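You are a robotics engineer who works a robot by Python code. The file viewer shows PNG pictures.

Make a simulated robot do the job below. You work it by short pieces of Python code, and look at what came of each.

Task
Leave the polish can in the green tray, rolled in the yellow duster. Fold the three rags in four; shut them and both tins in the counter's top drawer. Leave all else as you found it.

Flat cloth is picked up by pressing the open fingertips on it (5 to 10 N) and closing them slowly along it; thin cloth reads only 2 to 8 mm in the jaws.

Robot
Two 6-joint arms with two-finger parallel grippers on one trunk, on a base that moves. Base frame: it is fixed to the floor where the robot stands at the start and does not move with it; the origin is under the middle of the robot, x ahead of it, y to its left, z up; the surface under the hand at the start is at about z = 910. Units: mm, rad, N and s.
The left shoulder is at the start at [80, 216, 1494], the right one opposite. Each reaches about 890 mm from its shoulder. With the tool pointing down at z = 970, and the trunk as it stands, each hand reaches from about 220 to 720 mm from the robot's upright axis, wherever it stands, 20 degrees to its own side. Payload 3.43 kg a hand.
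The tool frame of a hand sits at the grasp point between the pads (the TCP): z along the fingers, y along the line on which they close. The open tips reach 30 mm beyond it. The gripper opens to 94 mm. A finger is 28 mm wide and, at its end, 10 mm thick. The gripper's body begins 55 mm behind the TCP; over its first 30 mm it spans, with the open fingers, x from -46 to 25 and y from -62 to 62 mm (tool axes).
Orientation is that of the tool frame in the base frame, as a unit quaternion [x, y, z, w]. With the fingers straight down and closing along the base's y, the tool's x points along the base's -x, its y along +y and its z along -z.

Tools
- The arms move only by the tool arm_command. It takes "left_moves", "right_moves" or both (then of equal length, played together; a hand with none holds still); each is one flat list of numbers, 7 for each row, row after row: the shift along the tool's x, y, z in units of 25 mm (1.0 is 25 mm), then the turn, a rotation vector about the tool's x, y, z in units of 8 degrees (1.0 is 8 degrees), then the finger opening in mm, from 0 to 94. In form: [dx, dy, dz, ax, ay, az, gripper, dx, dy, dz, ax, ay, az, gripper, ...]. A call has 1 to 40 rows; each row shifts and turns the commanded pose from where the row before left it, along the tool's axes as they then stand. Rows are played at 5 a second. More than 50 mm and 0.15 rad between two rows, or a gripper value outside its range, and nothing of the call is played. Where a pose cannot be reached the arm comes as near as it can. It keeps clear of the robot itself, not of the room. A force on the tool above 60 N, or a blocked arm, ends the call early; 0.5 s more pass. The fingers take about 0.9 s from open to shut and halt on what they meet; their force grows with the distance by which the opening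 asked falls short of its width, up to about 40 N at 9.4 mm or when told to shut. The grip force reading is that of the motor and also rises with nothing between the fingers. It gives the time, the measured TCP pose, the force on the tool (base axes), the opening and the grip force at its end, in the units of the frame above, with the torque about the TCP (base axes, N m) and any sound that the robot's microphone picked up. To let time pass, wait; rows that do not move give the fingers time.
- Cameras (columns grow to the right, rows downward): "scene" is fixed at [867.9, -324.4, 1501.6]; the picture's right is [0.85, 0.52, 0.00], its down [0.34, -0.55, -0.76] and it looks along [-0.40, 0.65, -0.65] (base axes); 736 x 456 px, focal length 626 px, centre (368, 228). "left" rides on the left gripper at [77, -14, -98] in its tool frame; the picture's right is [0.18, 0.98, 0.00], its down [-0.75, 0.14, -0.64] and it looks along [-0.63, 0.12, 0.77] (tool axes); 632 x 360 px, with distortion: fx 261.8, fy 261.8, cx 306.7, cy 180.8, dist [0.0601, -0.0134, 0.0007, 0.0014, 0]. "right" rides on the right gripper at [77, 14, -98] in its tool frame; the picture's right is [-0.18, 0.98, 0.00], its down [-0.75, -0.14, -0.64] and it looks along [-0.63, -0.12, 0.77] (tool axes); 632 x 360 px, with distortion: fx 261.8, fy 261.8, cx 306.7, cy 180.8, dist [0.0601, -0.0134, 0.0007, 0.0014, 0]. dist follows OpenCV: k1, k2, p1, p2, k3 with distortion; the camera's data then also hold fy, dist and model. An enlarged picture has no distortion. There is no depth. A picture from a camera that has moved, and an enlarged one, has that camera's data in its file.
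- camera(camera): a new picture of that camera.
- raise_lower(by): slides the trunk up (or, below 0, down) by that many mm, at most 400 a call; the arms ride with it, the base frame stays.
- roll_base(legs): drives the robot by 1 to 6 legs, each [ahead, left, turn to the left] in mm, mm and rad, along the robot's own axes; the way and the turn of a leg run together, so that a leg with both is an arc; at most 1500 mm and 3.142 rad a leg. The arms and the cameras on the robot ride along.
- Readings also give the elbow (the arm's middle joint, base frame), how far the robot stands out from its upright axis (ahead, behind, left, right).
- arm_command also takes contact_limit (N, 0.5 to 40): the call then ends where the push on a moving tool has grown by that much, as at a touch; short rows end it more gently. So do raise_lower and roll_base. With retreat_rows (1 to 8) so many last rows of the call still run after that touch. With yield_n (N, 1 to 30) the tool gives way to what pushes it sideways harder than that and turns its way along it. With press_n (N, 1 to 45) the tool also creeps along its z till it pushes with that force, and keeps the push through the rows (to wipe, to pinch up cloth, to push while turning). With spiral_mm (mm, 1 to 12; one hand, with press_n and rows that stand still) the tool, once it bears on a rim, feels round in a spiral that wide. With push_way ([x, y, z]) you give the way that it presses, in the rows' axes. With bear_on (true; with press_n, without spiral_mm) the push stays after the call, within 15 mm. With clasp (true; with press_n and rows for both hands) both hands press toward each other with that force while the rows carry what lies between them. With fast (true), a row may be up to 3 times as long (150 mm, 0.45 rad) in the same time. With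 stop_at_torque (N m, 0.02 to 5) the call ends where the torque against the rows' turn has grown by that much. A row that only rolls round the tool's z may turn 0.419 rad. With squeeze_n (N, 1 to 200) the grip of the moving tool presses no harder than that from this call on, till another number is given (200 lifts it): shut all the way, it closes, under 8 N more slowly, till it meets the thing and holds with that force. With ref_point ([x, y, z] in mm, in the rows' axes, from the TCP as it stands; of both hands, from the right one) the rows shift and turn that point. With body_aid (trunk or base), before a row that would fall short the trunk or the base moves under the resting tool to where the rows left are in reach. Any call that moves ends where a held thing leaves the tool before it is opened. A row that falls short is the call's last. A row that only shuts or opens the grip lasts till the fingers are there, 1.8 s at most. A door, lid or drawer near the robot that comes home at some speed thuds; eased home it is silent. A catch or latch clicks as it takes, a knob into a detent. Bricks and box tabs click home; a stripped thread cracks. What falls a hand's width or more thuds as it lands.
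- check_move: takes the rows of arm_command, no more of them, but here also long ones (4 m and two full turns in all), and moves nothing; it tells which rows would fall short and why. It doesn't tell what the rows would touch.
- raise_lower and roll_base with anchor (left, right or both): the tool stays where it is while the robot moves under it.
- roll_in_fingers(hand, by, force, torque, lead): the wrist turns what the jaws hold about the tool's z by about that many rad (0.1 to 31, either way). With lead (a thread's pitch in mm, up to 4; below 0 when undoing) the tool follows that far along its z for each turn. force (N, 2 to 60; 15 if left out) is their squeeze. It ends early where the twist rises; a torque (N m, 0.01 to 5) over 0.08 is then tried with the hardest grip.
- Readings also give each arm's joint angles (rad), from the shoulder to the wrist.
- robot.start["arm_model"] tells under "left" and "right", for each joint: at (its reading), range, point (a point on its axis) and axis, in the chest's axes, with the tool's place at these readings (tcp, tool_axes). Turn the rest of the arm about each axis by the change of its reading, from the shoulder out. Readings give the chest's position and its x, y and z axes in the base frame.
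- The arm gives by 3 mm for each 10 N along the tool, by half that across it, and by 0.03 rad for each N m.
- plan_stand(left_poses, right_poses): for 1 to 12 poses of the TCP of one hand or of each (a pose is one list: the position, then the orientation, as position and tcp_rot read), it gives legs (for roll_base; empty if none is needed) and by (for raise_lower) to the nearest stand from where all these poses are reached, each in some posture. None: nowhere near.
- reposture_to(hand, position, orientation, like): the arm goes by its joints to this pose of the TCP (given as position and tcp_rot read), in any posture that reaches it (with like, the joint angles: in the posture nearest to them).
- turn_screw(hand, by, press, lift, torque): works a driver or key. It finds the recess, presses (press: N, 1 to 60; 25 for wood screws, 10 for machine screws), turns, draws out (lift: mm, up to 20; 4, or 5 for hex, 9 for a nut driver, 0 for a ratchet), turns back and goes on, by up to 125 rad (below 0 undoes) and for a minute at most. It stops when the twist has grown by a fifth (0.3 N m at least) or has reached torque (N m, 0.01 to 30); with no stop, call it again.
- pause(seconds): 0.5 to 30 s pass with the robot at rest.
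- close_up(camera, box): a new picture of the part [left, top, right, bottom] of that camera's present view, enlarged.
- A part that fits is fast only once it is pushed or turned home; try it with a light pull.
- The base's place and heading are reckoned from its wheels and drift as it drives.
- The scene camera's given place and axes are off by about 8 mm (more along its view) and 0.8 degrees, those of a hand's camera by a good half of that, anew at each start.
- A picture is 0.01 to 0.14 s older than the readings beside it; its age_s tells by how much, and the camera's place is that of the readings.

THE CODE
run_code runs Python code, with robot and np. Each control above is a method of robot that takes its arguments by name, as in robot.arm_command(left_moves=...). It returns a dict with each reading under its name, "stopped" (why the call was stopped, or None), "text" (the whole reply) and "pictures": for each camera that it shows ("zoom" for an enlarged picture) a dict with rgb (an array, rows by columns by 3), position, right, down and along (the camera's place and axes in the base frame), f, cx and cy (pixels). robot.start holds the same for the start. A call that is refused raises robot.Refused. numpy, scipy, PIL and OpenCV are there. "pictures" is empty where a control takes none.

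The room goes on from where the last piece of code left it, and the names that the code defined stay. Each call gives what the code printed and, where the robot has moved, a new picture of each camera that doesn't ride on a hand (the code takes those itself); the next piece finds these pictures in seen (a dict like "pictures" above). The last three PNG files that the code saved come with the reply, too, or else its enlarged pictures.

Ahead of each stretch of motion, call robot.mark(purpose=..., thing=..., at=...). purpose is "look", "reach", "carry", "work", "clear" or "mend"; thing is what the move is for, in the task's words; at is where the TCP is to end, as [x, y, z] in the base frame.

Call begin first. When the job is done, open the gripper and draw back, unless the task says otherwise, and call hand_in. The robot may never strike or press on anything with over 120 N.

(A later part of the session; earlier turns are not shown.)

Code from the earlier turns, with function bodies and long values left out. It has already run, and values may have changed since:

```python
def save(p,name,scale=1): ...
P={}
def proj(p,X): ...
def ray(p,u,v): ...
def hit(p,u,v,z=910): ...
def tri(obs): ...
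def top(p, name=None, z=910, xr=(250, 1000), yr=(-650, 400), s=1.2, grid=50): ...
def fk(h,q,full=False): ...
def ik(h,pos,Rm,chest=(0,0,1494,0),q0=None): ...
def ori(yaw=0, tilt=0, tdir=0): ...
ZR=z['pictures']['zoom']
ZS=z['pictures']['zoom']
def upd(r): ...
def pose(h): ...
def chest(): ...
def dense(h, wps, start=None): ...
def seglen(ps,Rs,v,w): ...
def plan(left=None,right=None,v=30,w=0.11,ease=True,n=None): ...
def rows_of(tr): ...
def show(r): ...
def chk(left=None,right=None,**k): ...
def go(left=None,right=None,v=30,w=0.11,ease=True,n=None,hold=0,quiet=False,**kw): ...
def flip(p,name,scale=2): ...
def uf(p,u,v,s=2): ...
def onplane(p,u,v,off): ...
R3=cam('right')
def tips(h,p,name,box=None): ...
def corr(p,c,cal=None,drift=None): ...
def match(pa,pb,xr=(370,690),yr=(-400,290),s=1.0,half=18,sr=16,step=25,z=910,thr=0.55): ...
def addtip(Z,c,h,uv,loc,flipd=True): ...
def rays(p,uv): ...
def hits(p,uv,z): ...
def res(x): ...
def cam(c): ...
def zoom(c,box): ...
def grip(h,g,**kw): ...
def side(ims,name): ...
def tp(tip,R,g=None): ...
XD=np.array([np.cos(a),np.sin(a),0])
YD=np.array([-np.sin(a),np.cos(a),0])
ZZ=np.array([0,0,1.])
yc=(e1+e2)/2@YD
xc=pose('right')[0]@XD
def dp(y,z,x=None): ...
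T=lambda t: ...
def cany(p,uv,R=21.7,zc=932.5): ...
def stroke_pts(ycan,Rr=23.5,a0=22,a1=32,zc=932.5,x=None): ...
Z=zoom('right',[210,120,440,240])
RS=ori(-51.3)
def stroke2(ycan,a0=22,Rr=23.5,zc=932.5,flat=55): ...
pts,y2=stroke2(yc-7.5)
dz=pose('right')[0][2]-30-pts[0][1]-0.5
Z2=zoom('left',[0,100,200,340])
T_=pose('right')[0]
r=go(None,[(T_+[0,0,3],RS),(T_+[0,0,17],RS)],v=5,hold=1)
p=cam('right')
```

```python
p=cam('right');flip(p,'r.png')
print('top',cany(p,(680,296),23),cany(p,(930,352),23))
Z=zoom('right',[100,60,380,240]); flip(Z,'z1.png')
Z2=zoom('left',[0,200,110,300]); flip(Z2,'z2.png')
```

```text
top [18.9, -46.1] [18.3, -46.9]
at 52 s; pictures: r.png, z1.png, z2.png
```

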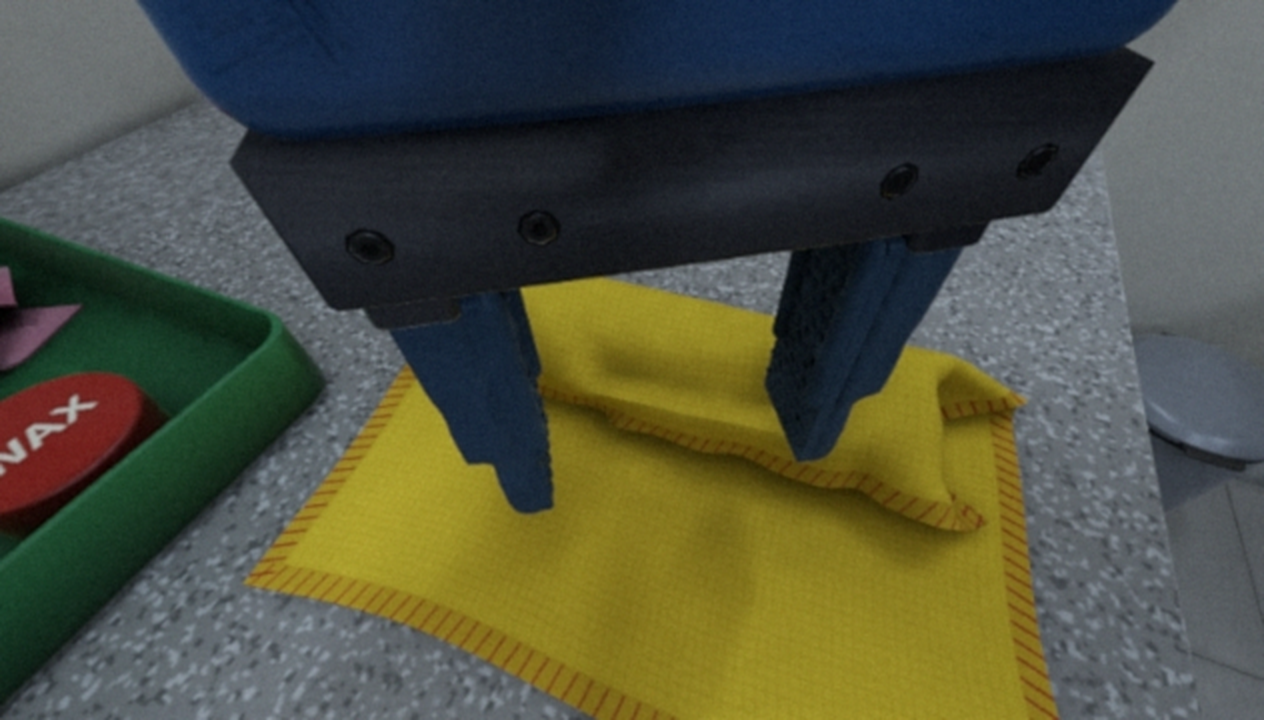

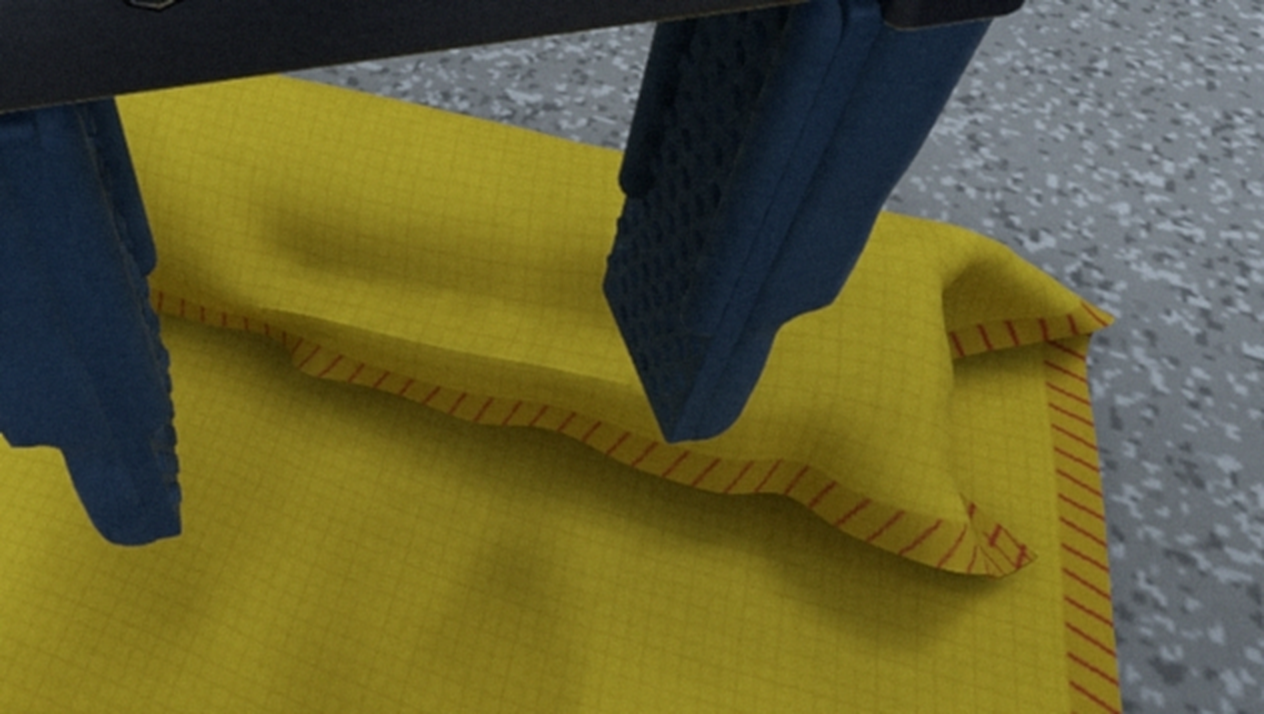

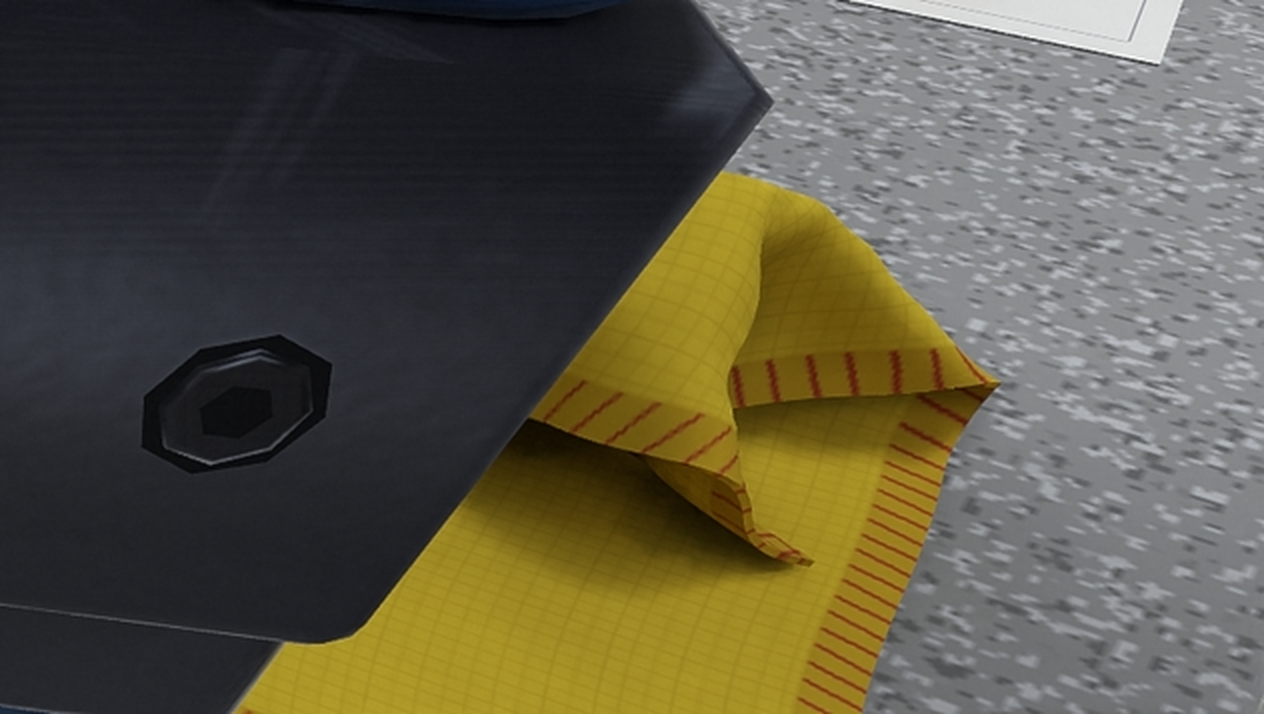

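```python
def stroke3(ycan,a0=27,Rr=23.5,zc=932.0,flat=68,H=35.6):
    a0=np.radians(a0)
    pts=[(ycan+Rr*(a+a0)+Rr*np.sin(a)-H,zc+Rr*np.cos(a)) for a in np.linspace(-a0,0,3)]
    c0=ycan+Rr*a0
    for s,d in [(27,0),(35.6,-1.0),(44,0.3)]:
        if s<flat: pts.append((c0+2*s-H,zc+Rr+d))
    pts.append((c0+2*flat-H,zc+Rr+0.5))
    return pts,c0+flat
pts,y2=stroke3(yc+18.6); print(y2-yc)
robot.mark(purpose='mend',thing='polish can in the yellow duster',at=list(map(float,dp(pts[-1][0],pts[-1][1]+30))))
r=go(None,[tp(dp(yc+40,980),RS,76),tp(dp(pts[0][0]+10,978),RS,84),tp(dp(pts[0][0],968),RS,84),tp(dp(pts[0][0],pts[0][1]+4),RS,84)],v=22)
r=upd(robot.arm_command(right_moves=[0,0,3/25,0,0,0,84]+[0,0,0,0,0,0,84]*2,press_n=6)); show(r)
flip(cam('right'),'r0.png')
dz=pose('right')[0][2]-30-pts[0][1]-0.5
r=go(None,[tp(dp(y,z+dz),RS) for y,z in pts[1:]],v=11,ease=False,press_n=7)
flip(cam('right'),'r.png');Z2=zoom('left',[0,170,130,320]); flip(Z2,'z2.png')
```

```text
97.67411410390406
right miss [ 0.1  0.5 -0. ] ang 0.5
t 53.9 stopped: None chest [53.1, -102.6, 1493.6]
  left [506.1, 114.4, 1034.4] z [0.09, 0.01, -1.0] y [0.76, 0.64, 0.07] F [-0.1, 0.5, -0.5] open 70.4 gf 0.1
  right [567.9, -278.0, 986.9] z [-0.01, -0.0, -1.0] y [0.78, 0.62, -0.01] F [-0.5, 0.3, -0.7] open 85.0 gf 0.1
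   right joints allow a turn about the tool's z of [1.92, -3.84]
t 54.7 stopped: None chest [52.3, -102.8, 1493.6]
  left [505.6, 114.2, 1034.6] z [0.09, 0.01, -1.0] y [0.76, 0.64, 0.07] F [-0.5, 0.3, -1.0] open 70.4 gf 0.0
  right [568.3, -278.2, 982.2] z [0.0, 0.01, -1.0] y [0.78, 0.62, 0.01] F [1.9, -2.4, 5.9] open 84.8 gf 0.0
   left_mean force [-0.38, 0.35, -0.82]
   right_mean force [0.34, -2.49, 6.01]
   right joints allow a turn about the tool's z of [1.92, -3.84]
right miss [ 0.3  1.1 -0.1] ang 1.4
t 58.3 stopped: None chest [52.7, -102.3, 1493.6]
  left [505.9, 114.6, 1034.5] z [0.09, 0.01, -1.0] y [0.76, 0.64, 0.07] F [0.0, 0.8, -1.0] open 70.4 gf 0.1
  right [544.3, -121.5, 984.7] z [-0.01, -0.02, -1.0] y [0.78, 0.63, -0.02] F [2.5, -2.2, 8.3] open 84.7 gf 0.0
   right joints allow a turn about the tool's z of [1.571, -4.189]
at 58 s; pictures: scene, r0.png, r.png, z2.png
```

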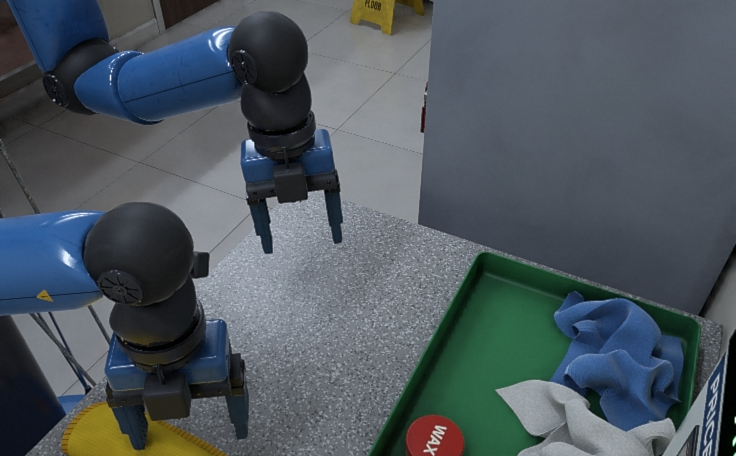

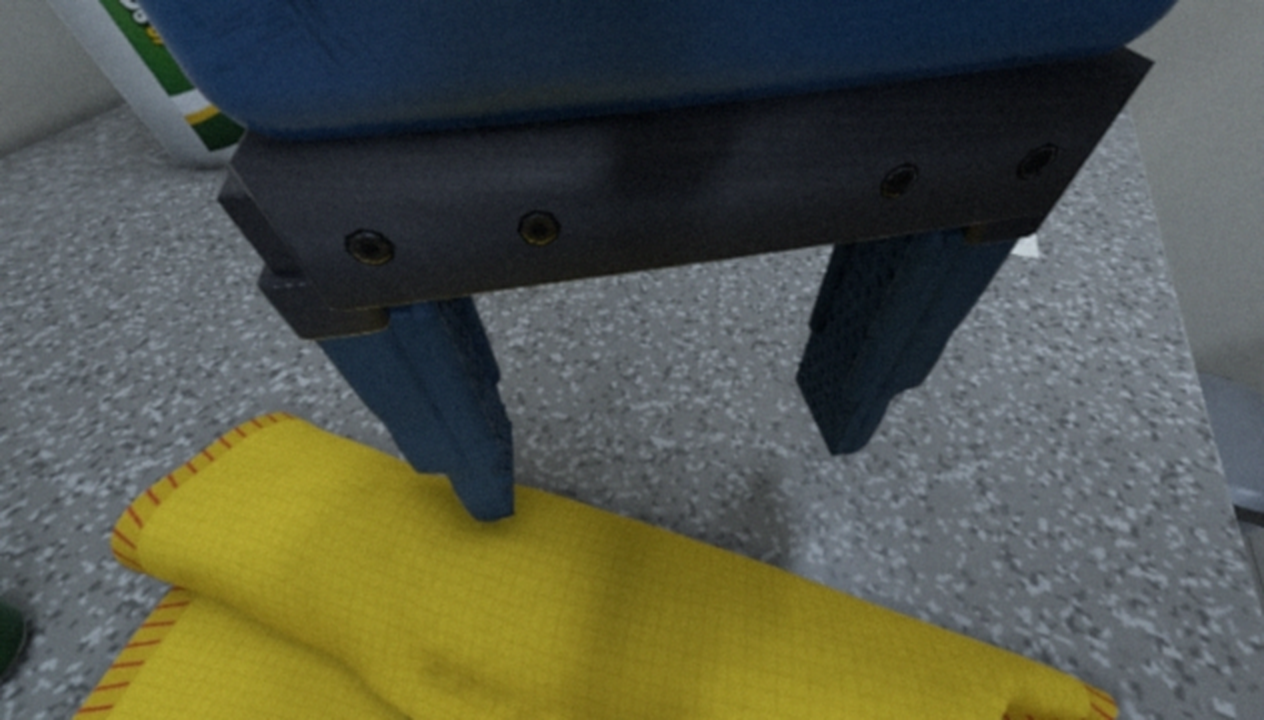

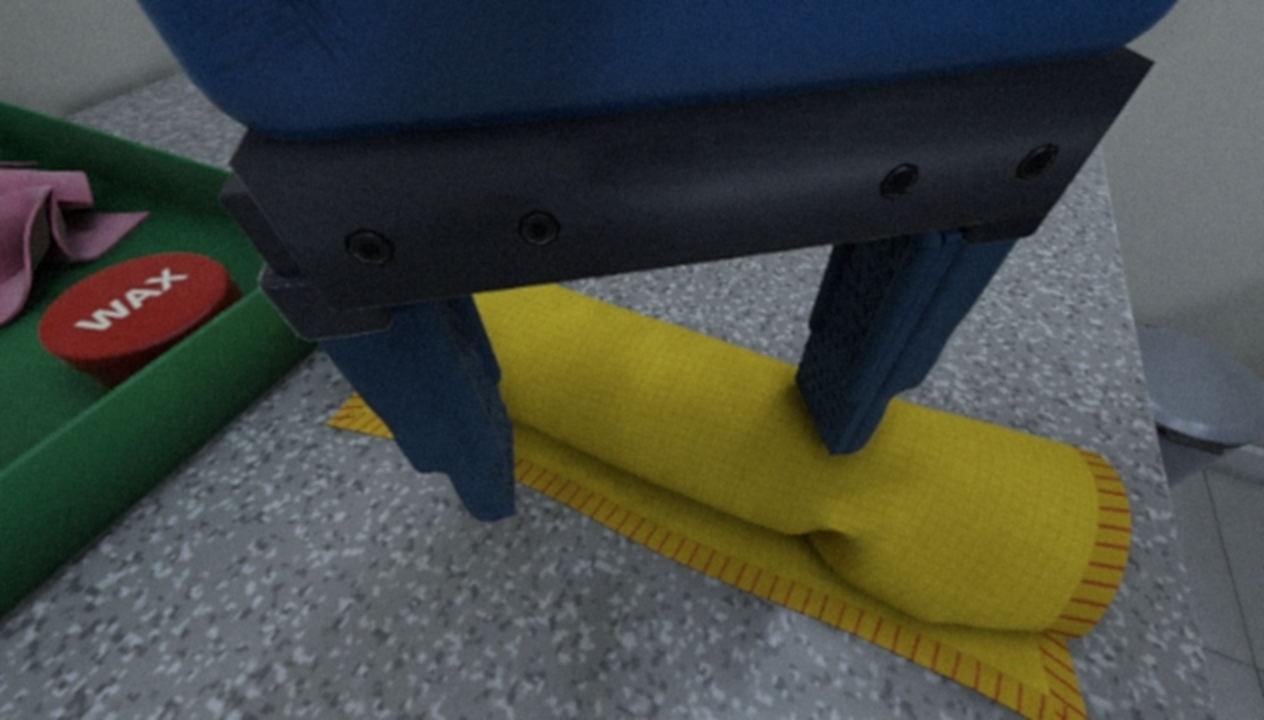

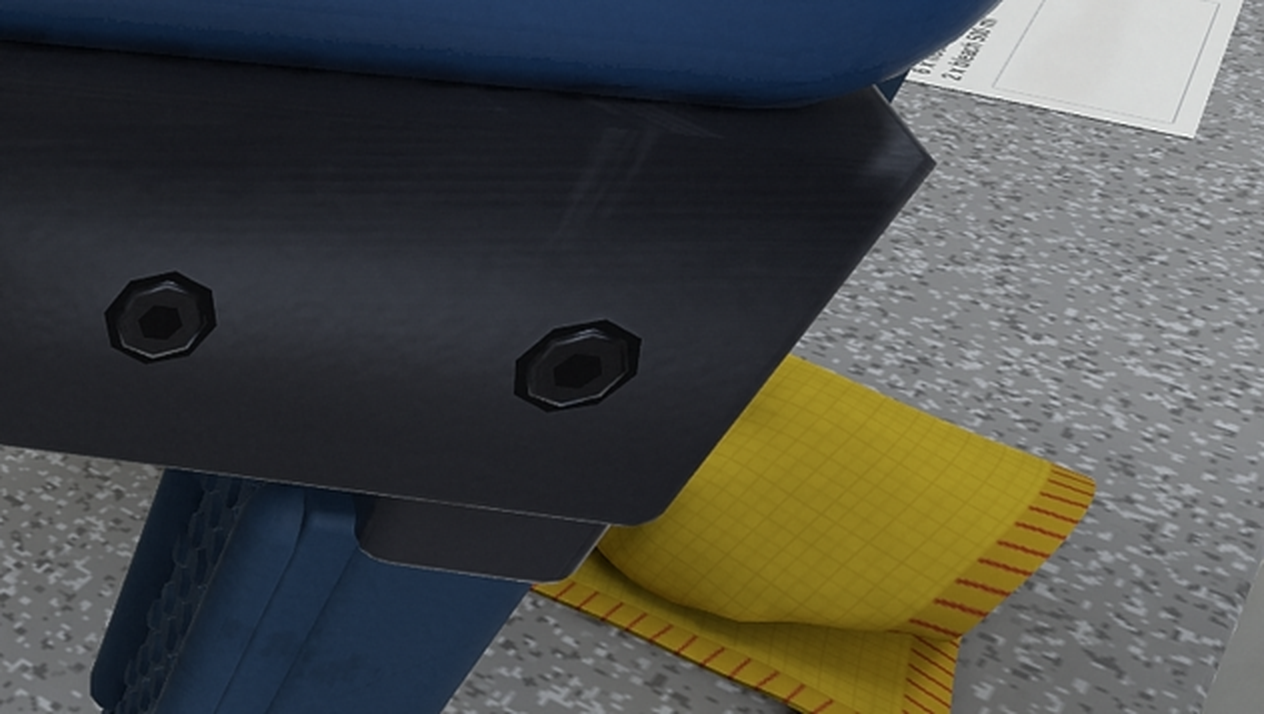

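```python
p=P['right']
print('top',cany(p,(580,295),23.5),cany(p,(750,351),23.5),cany(p,(950,412),23.5),'bottom',cany(p,(600,458),23.5),cany(p,(780,530),23.5),'finger',pose('right')[0]@YD-yc,[round(hit(*uf(p,*uv),910)@YD-yc) for uv in [(330,424),(700,570),(1020,715)]])
def wrows(h,steps,g):
    R=pose(h)[1]; o=[]
    for s in steps: o+=list(R.T@np.array(s,float)/25)+[0,0,0,g]
    return [float(x) for x in o]
robot.mark(purpose='work',thing='polish can in the yellow duster',at=list(map(float,dp(yc+178,985))))
r=upd(robot.arm_command(right_moves=wrows('right',[ZZ*14,-YD*31+ZZ*2,-YD*31-ZZ*2,-ZZ*14],84))); show(r)
p=cam('right');flip(p,'r.png')
```

```text
top [95.4, 30.9] [100.6, 37.3] [103.9, 41.4] bottom [157.3, 104.9] [160.9, 108.9] finger 131.07122170164223 [141, 146, 153]
t 59.6 stopped: None chest [50.9, -101.6, 1493.7]
  left [504.7, 115.2, 1035.0] z [0.09, 0.01, -1.0] y [0.76, 0.64, 0.07] F [1.2, 1.7, -1.6] open 70.4 gf 0.1
  right [552.8, -182.8, 985.4] z [0.01, -0.0, -1.0] y [0.78, 0.63, 0.0] F [-1.1, -1.1, 8.2] open 84.8 gf 0.1
   right joints allow a turn about the tool's z of [1.745, -4.189]
at 60 s; pictures: scene, r.png
```

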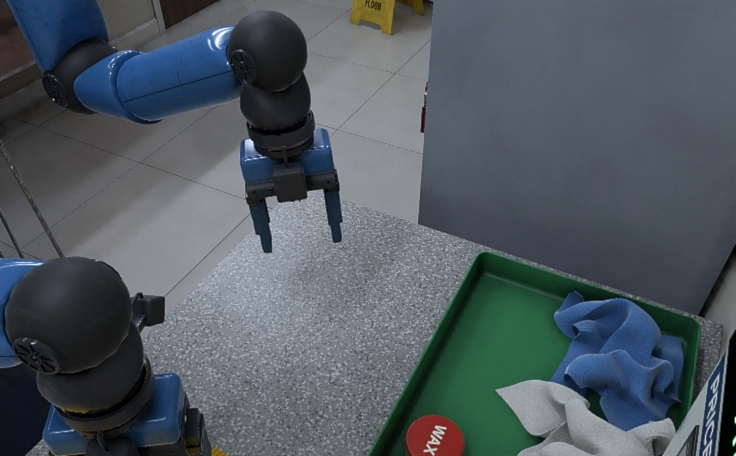

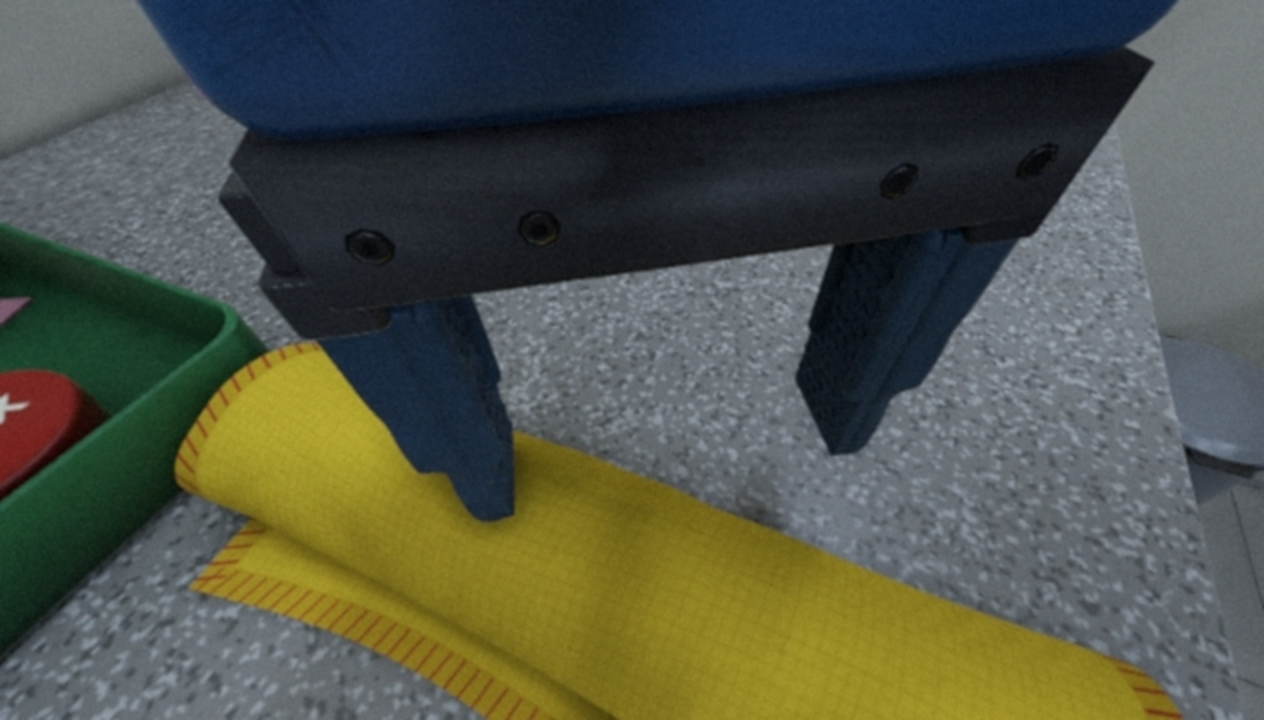

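```python
ys=[max(cany(p,uv,23.5)) for uv in [(560,447),(700,498),(900,585)]]; print(ys,'finger',pose('right')[0]@YD-yc)
yr=np.mean(ys[:2]); T_=pose('right')[0]; yf=T_@YD-yc
tot=148-yr; s0=yf+35.6-yr; print(tot,s0)
W=[]
for s,d in [(27,0),(35.6,-1.0),(44,0.3)]:
    if s0<s<s0+tot: W.append((T_+YD*2*(s-s0)+ZZ*d,RS))
W.append((T_+YD*2*tot+ZZ*0.3,RS))
r=go(None,W,v=11,ease=False,press_n=7)
p=cam('right');flip(p,'r.png');Z2=zoom('left',[0,130,160,320]); flip(Z2,'z2.png');save(zoom('scene',[0,330,300,456]),'z3.png')
```

```text
[96.1, 98.1, 103.6] finger 69.19082946816854
50.900000000000006 7.690829468168545
right miss [-0.1 -0.7 -9.3] ang 0.8
t 62.7 stopped: None chest [53.2, -102.7, 1493.6]
  left [506.2, 114.4, 1034.5] z [0.09, 0.01, -1.0] y [0.76, 0.64, 0.07] F [0.8, 2.6, -2.1] open 70.4 gf 0.0
  right [537.3, -82.9, 976.4] z [-0.01, -0.01, -1.0] y [0.78, 0.62, -0.01] F [-1.1, -0.4, -2.1] open 84.8 gf 0.2
   right joints allow a turn about the tool's z of [1.571, -4.363]
at 63 s; pictures: scene, r.png, z2.png, z3.png
```

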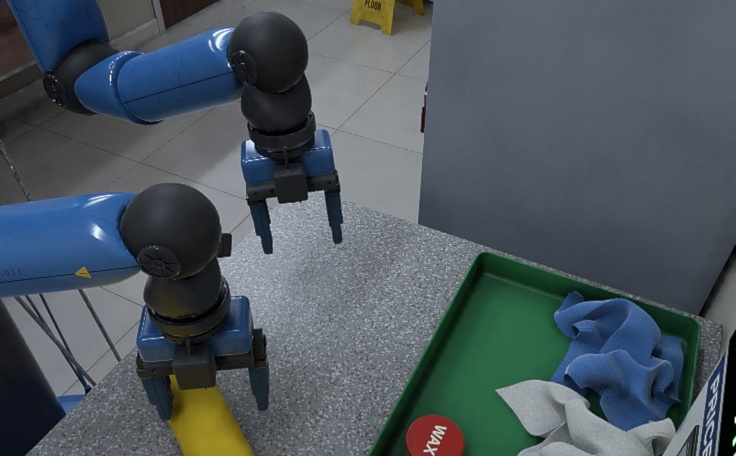

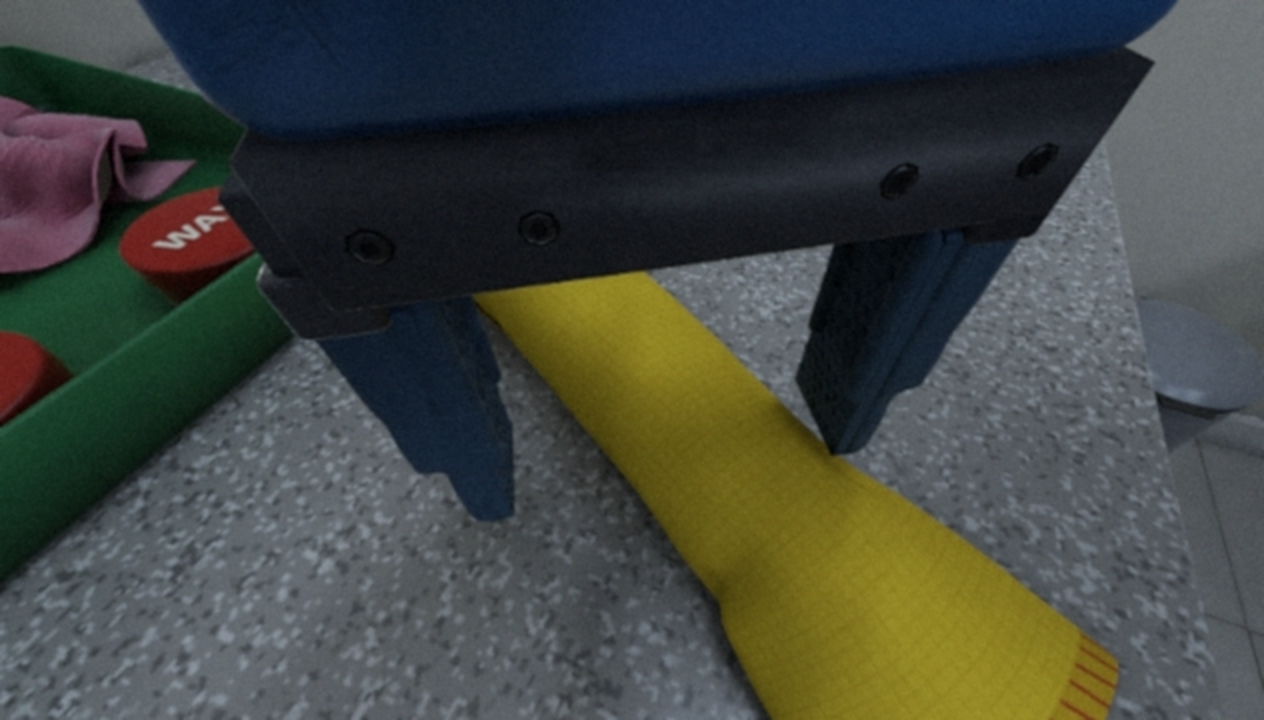

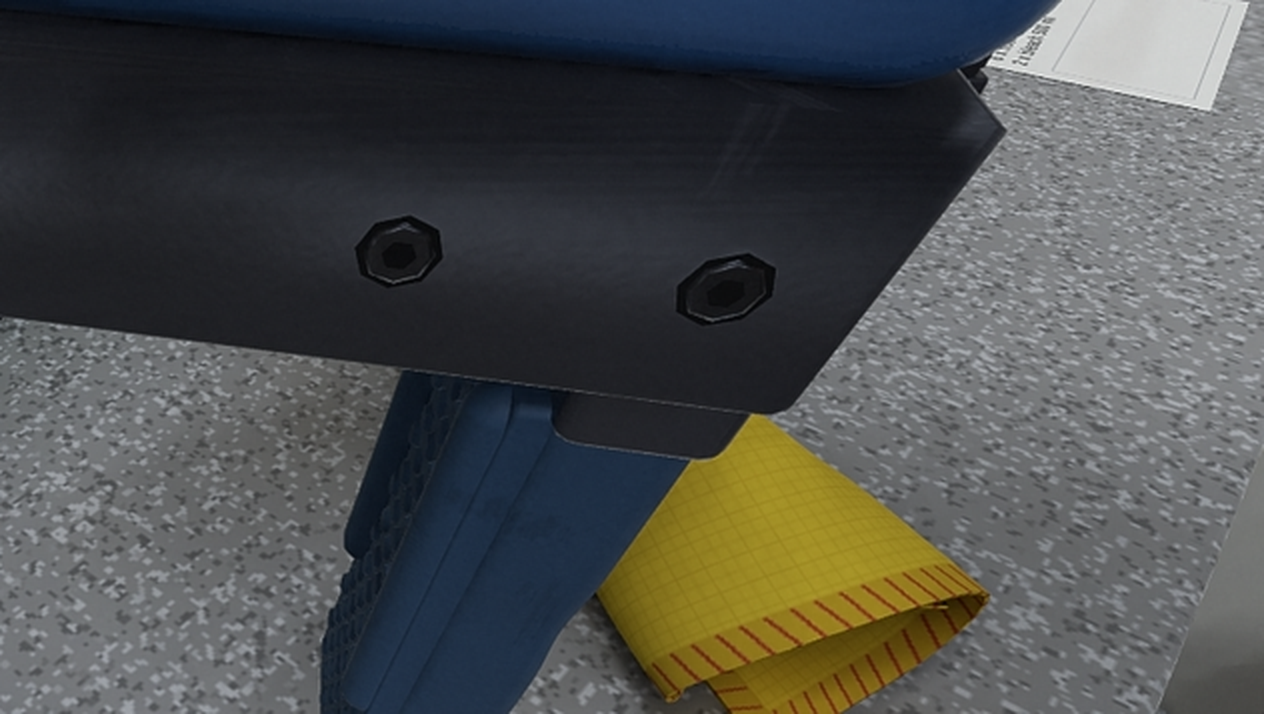

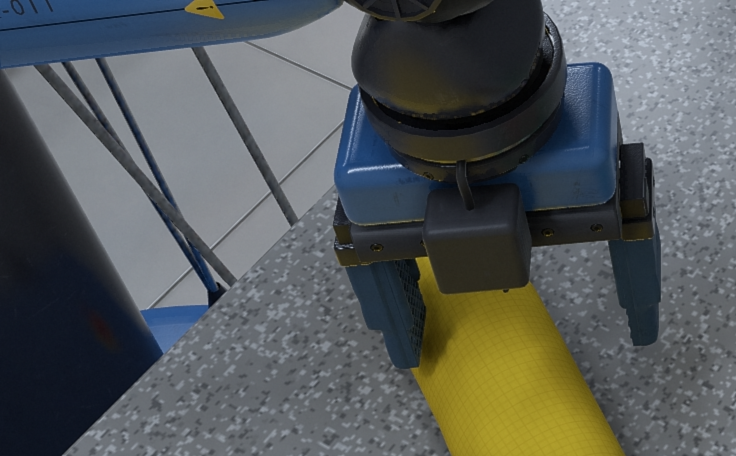

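```python
p=cam('right'); s=cam('scene'); l=cam('left')
side([top(p,None,932,(380,720),(-250,50),1.5),top(s,None,932,(380,720),(-250,50),1.5),top(l,None,932,(380,720),(-250,50),1.5)],'t.png')
print(hit(*uf(p,500,325),932),hit(*uf(p,690,555),932),hit(*uf(p,660,287),932),hit(*uf(p,830,452),932))
```

```text
[ 617.9 -105.9  932. ] [519.5 -61.8 932. ] [ 574.7 -152.7  932. ] [ 494.2 -111.   932. ]
at 63 s; pictures: t.png
```

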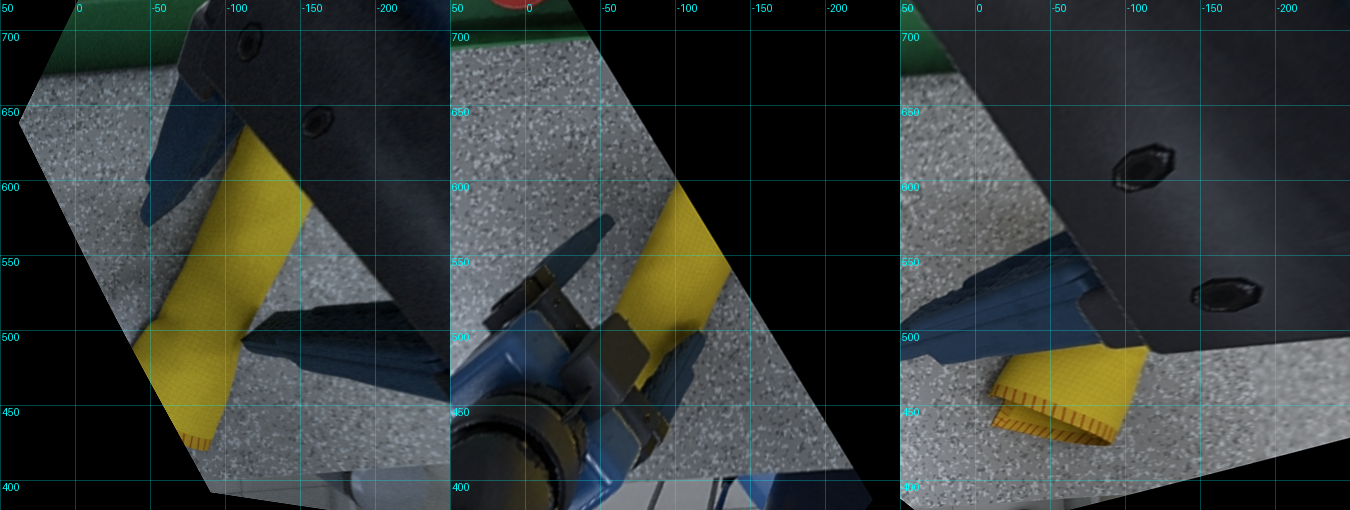

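```python
b=np.radians(-26); XR=np.array([np.cos(b),np.sin(b),0]); YR=np.array([-np.sin(b),np.cos(b),0])
T_=pose('right')[0]
robot.mark(purpose='clear',thing='polish can in the yellow duster',at=list(map(float,T_-YR*14)))
r=go(None,[(T_-YR*14,RS)],n=2,hold=3)
p=cam('right'); s=cam('scene'); l=cam('left')
side([top(p,None,932,(380,720),(-250,50),1.5),top(s,None,932,(380,720),(-250,50),1.5),top(l,None,932,(380,720),(-250,50),1.5)],'t.png');flip(p,'r.png')
```

```text
right miss [ 0.3  0.2 -0.4] ang 0.3
t 64.0 stopped: None chest [53.4, -102.3, 1493.6]
  left [506.4, 114.6, 1034.3] z [0.09, 0.01, -1.0] y [0.76, 0.64, 0.07] F [0.4, 2.2, -1.9] open 70.4 gf 0.1
  right [531.5, -95.3, 976.0] z [-0.0, -0.0, -1.0] y [0.78, 0.62, -0.0] F [-0.7, -0.5, -2.5] open 84.8 gf 0.1
   left_mean force [0.52, 2.41, -2.15]
   right_mean force [-0.5, -0.46, -2.23]
   right joints allow a turn about the tool's z of [1.571, -4.363]
at 64 s; pictures: scene, t.png, r.png
```

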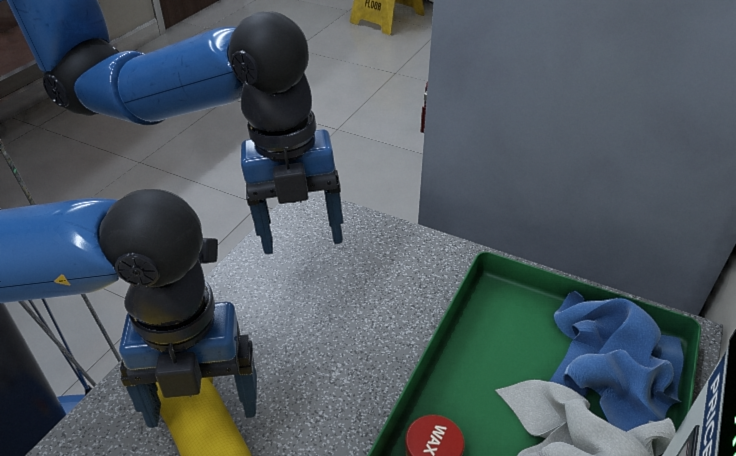

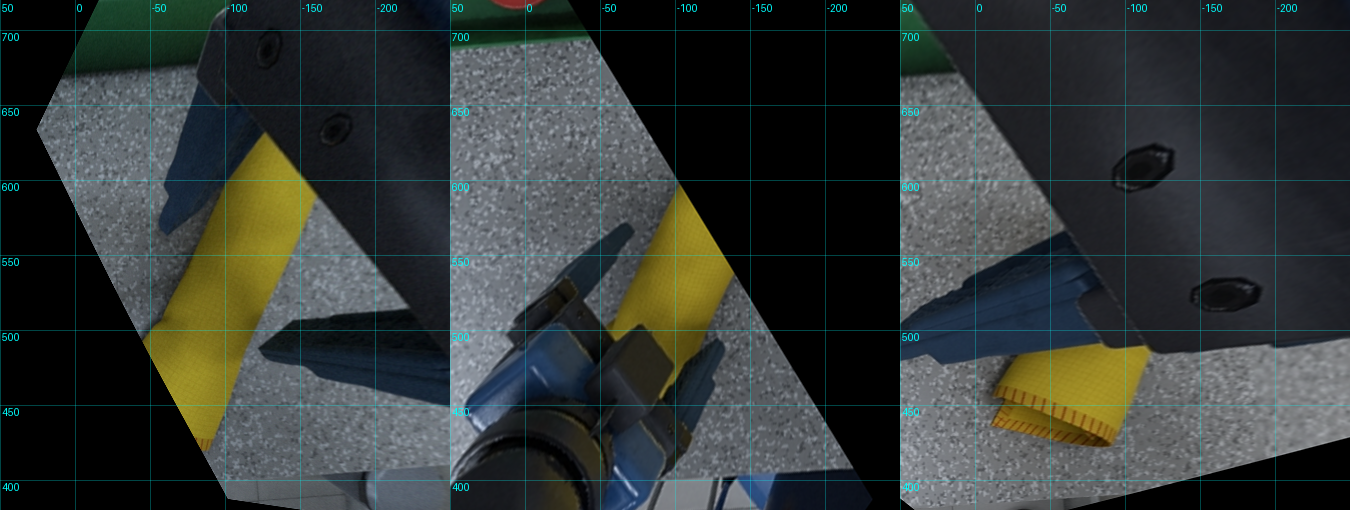

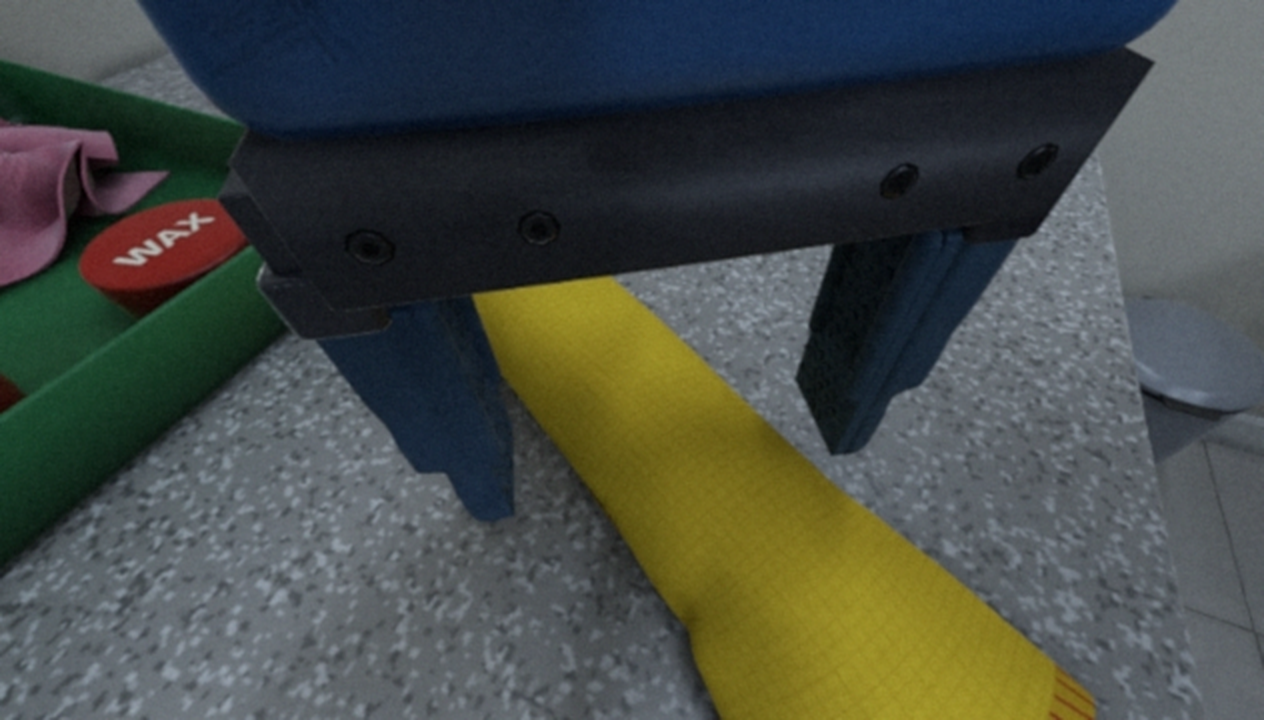

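```python
CR=np.array([549,-107.5,933.])
WR=[([531,-97,1020],RS,80),([525,-190,1030],ori(-30,4,0),60),([510,-290,1035],ori(0,8,0),45),([505,-310,1035],ori(10,8,0),45)]
WL=[([507,110,1034],ori(-48,5,0),72),([515,70,1034],ori(-40,4,0),75),([538,-60,1025],ori(-28,1,0),78),([549,-107.5,1005],ori(-26),80)]
chk(WL,WR)
robot.mark(purpose='reach',thing='polish can in the yellow duster',at=[549,-107.5,1005])
r=go(WL,WR)
p=cam('right'); s=cam('scene'); l=cam('left')
side([top(p,None,932,(380,720),(-250,50),1.5),top(s,None,932,(380,720),(-250,50),1.5),top(l,None,932,(380,720),(-250,50),1.5)],'t.png');flip(p,'r.png');flip(l,'l.png')
```

```text
13 rows: every row is in reach
left miss [-0.8 -0.8  0.9] ang 0.1
right miss [-0.3 -1.1 -1.2] ang 0.4
t 67.1 stopped: None chest [53.1, -102.7, 1493.6]
  left [548.2, -108.3, 1005.9] z [-0.0, -0.0, -1.0] y [0.44, 0.9, -0.0] F [-0.8, 2.1, -0.7] open 79.4 gf 0.0
  right [504.7, -311.1, 1033.8] z [0.14, 0.0, -0.99] y [-0.18, 0.98, -0.02] F [0.9, 0.6, -1.4] open 46.1 gf 0.1
   left joints allow a turn about the tool's z of [2.967, -2.967]
   right joints allow a turn about the tool's z of [3.142, -2.793]
at 67 s; pictures: scene, t.png, r.png, l.png
```

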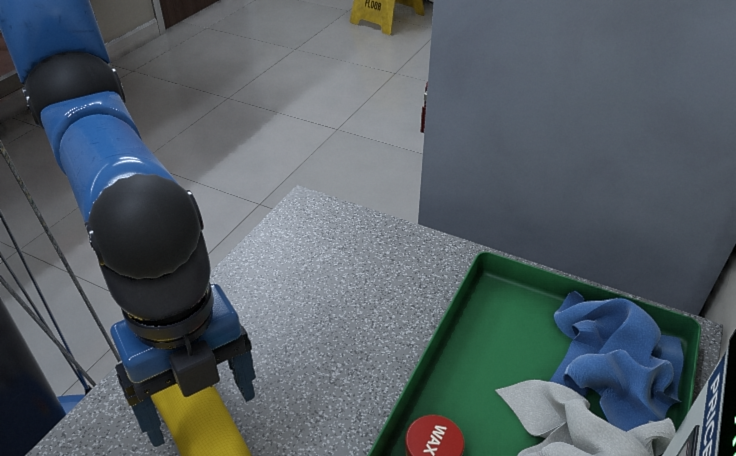

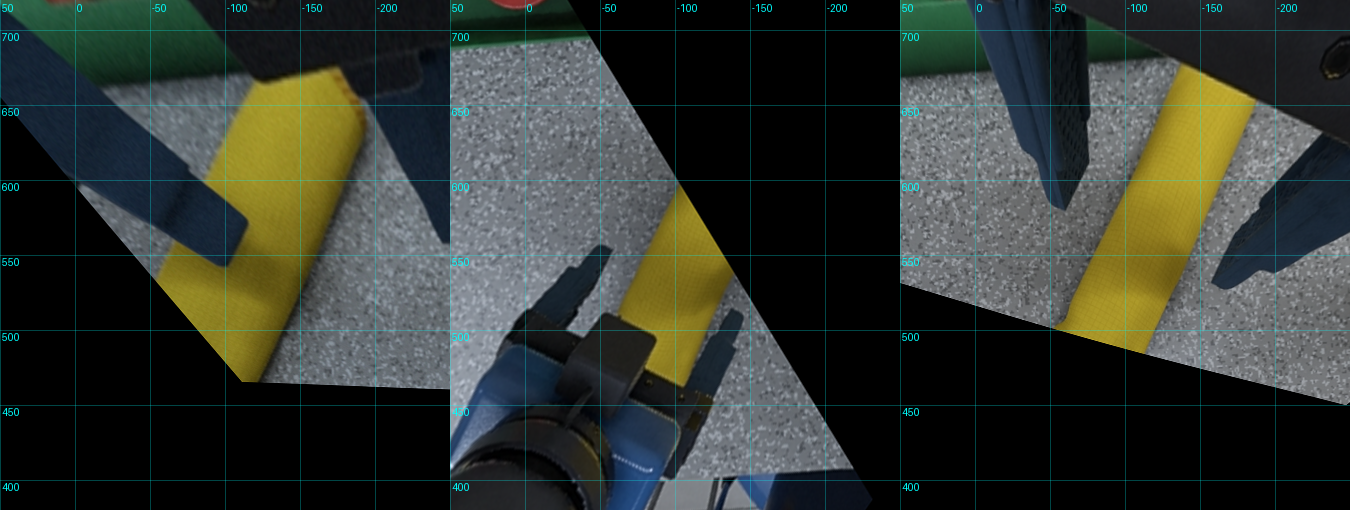

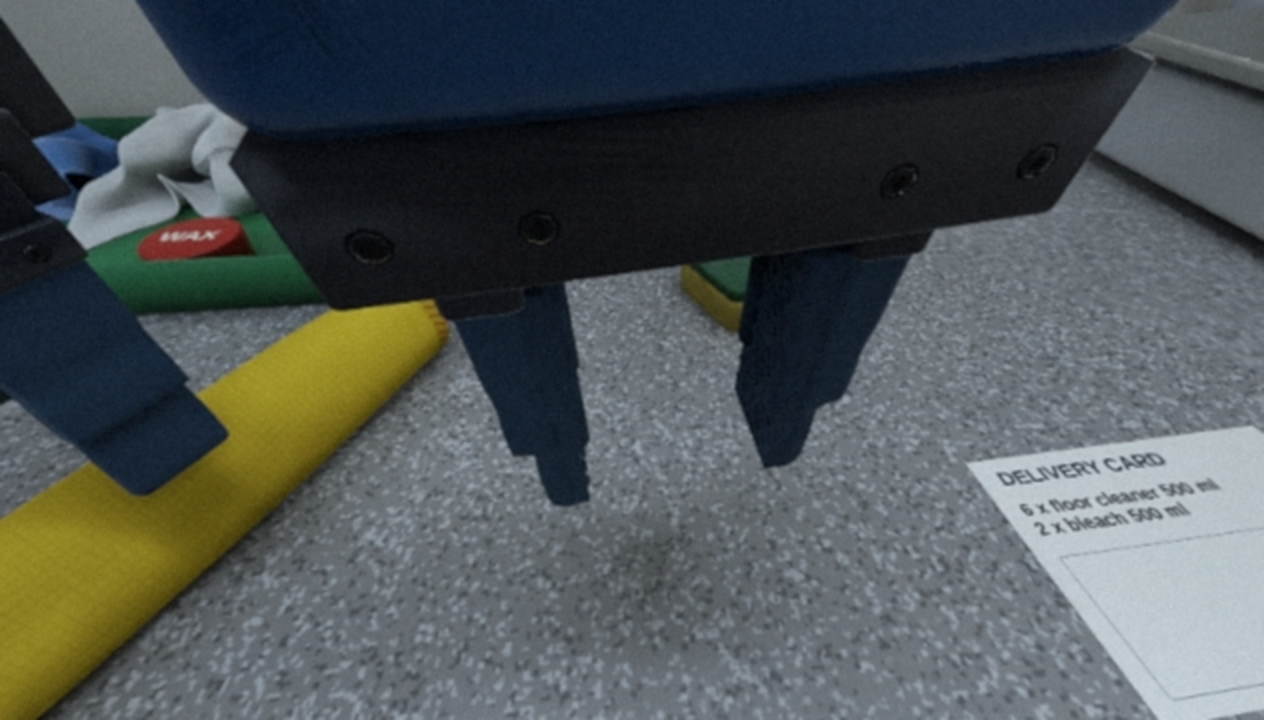

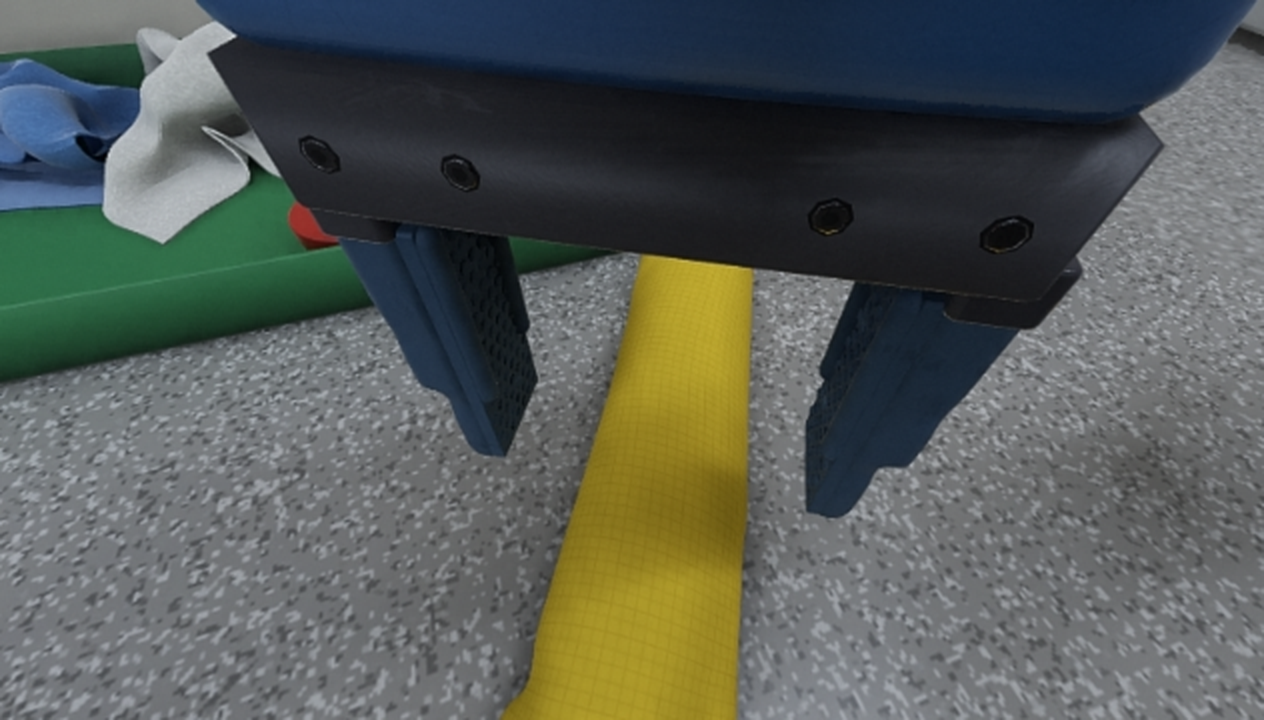

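```python
cZS=corr(ZS,'scene'); cZR=corr(ZR,'right'); cR3=corr(R3,'right')
print('tin1',tri([(cZR,478/2,323/2),(cZS,235/2,880/2)]),hit(cZS,255/2,848/2,936),hit(cZS,139/2,848/2,936),hit(cZS,372/2,848/2,936),hit(*uf(cR3,280,457),936))
print('tin2',hit(cZR,268/2,360/2,936))
print('left rim',hit(cZS,500/2,100/2,945),hit(cZS,700/2,165/2,945),'foot',hit(cZS,600/2,222/2,912),hit(cZS,760/2,278/2,912))
print('front rim',hit(cZS,205/2,510/2,945),hit(cZS,405/2,150/2,945))
print('grey corner',tri([(cZS,499/2,646/2),uf(cR3,116,475),uf(l,163,242)]))
print('far end',hit(*uf(p,446,335),930),hit(*uf(p,428,300),950))
RG=ori(-23.7)
robot.mark(purpose='reach',thing='polish can in the yellow duster',at=[551,-110.5,950])
r=go([([551,-110.5,950],RG,76)],v=18)
grip('left',0,squeeze_n=22)
flip(cam('left'),'l.png');flip(cam('right'),'r.png')
```

```text
tin1 (array([743.8,  -8.4, 938.4]), [0.29019995078957184, 0.29019995078959104]) [743.7   3.4 936. ] [719.3 -11.5 936. ] [768.3  18.5 936. ] [744.9   4.  936. ]
tin2 [749.1 -90.9 936. ]
left rim [693.7 275.5 945. ] [758.5 280.7 945. ] foot [733.9 273.8 912. ] [785.9 277.1 912. ]
front rim [688.2  81.8 945. ] [677.1 238.6 945. ]
grey corner (array([768.3, 104. , 914.6]), [0.9112129624175204, 2.035707866268551, 1.4033774863796051])
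far end [ 644.4 -191.1  930. ] [ 650.5 -185.2  950. ]
left miss [ 0.2 -0.1 -0.5] ang 0.4
t 68.4 stopped: None chest [53.1, -102.7, 1493.6]
  left [551.2, -110.6, 949.5] z [0.0, 0.01, -1.0] y [0.4, 0.92, 0.01] F [0.0, 0.1, 0.0] open 76.3 gf 0.2
  right [504.8, -310.9, 1033.9] z [0.14, 0.0, -0.99] y [-0.18, 0.98, -0.02] F [1.6, 0.6, -1.8] open 46.1 gf 0.1
   left joints allow a turn about the tool's z of [2.967, -2.793]
t 70.4 stopped: None chest [53.3, -102.8, 1493.6]
  left [551.3, -110.5, 950.0] z [0.01, -0.0, -1.0] y [0.4, 0.92, 0.0] F [0.8, 0.4, 0.3] open 47.4 gf 19.6
  right [504.9, -310.9, 1033.8] z [0.14, 0.0, -0.99] y [-0.18, 0.98, -0.02] F [1.6, 0.6, -1.9] open 46.1 gf 0.1
   left_mean force [-0.16, 0.04, 0.09]
   right_mean force [1.58, 0.58, -1.87]
   left joints allow a turn about the tool's z of [2.967, -2.793]
at 70 s; pictures: scene, l.png, r.png
```

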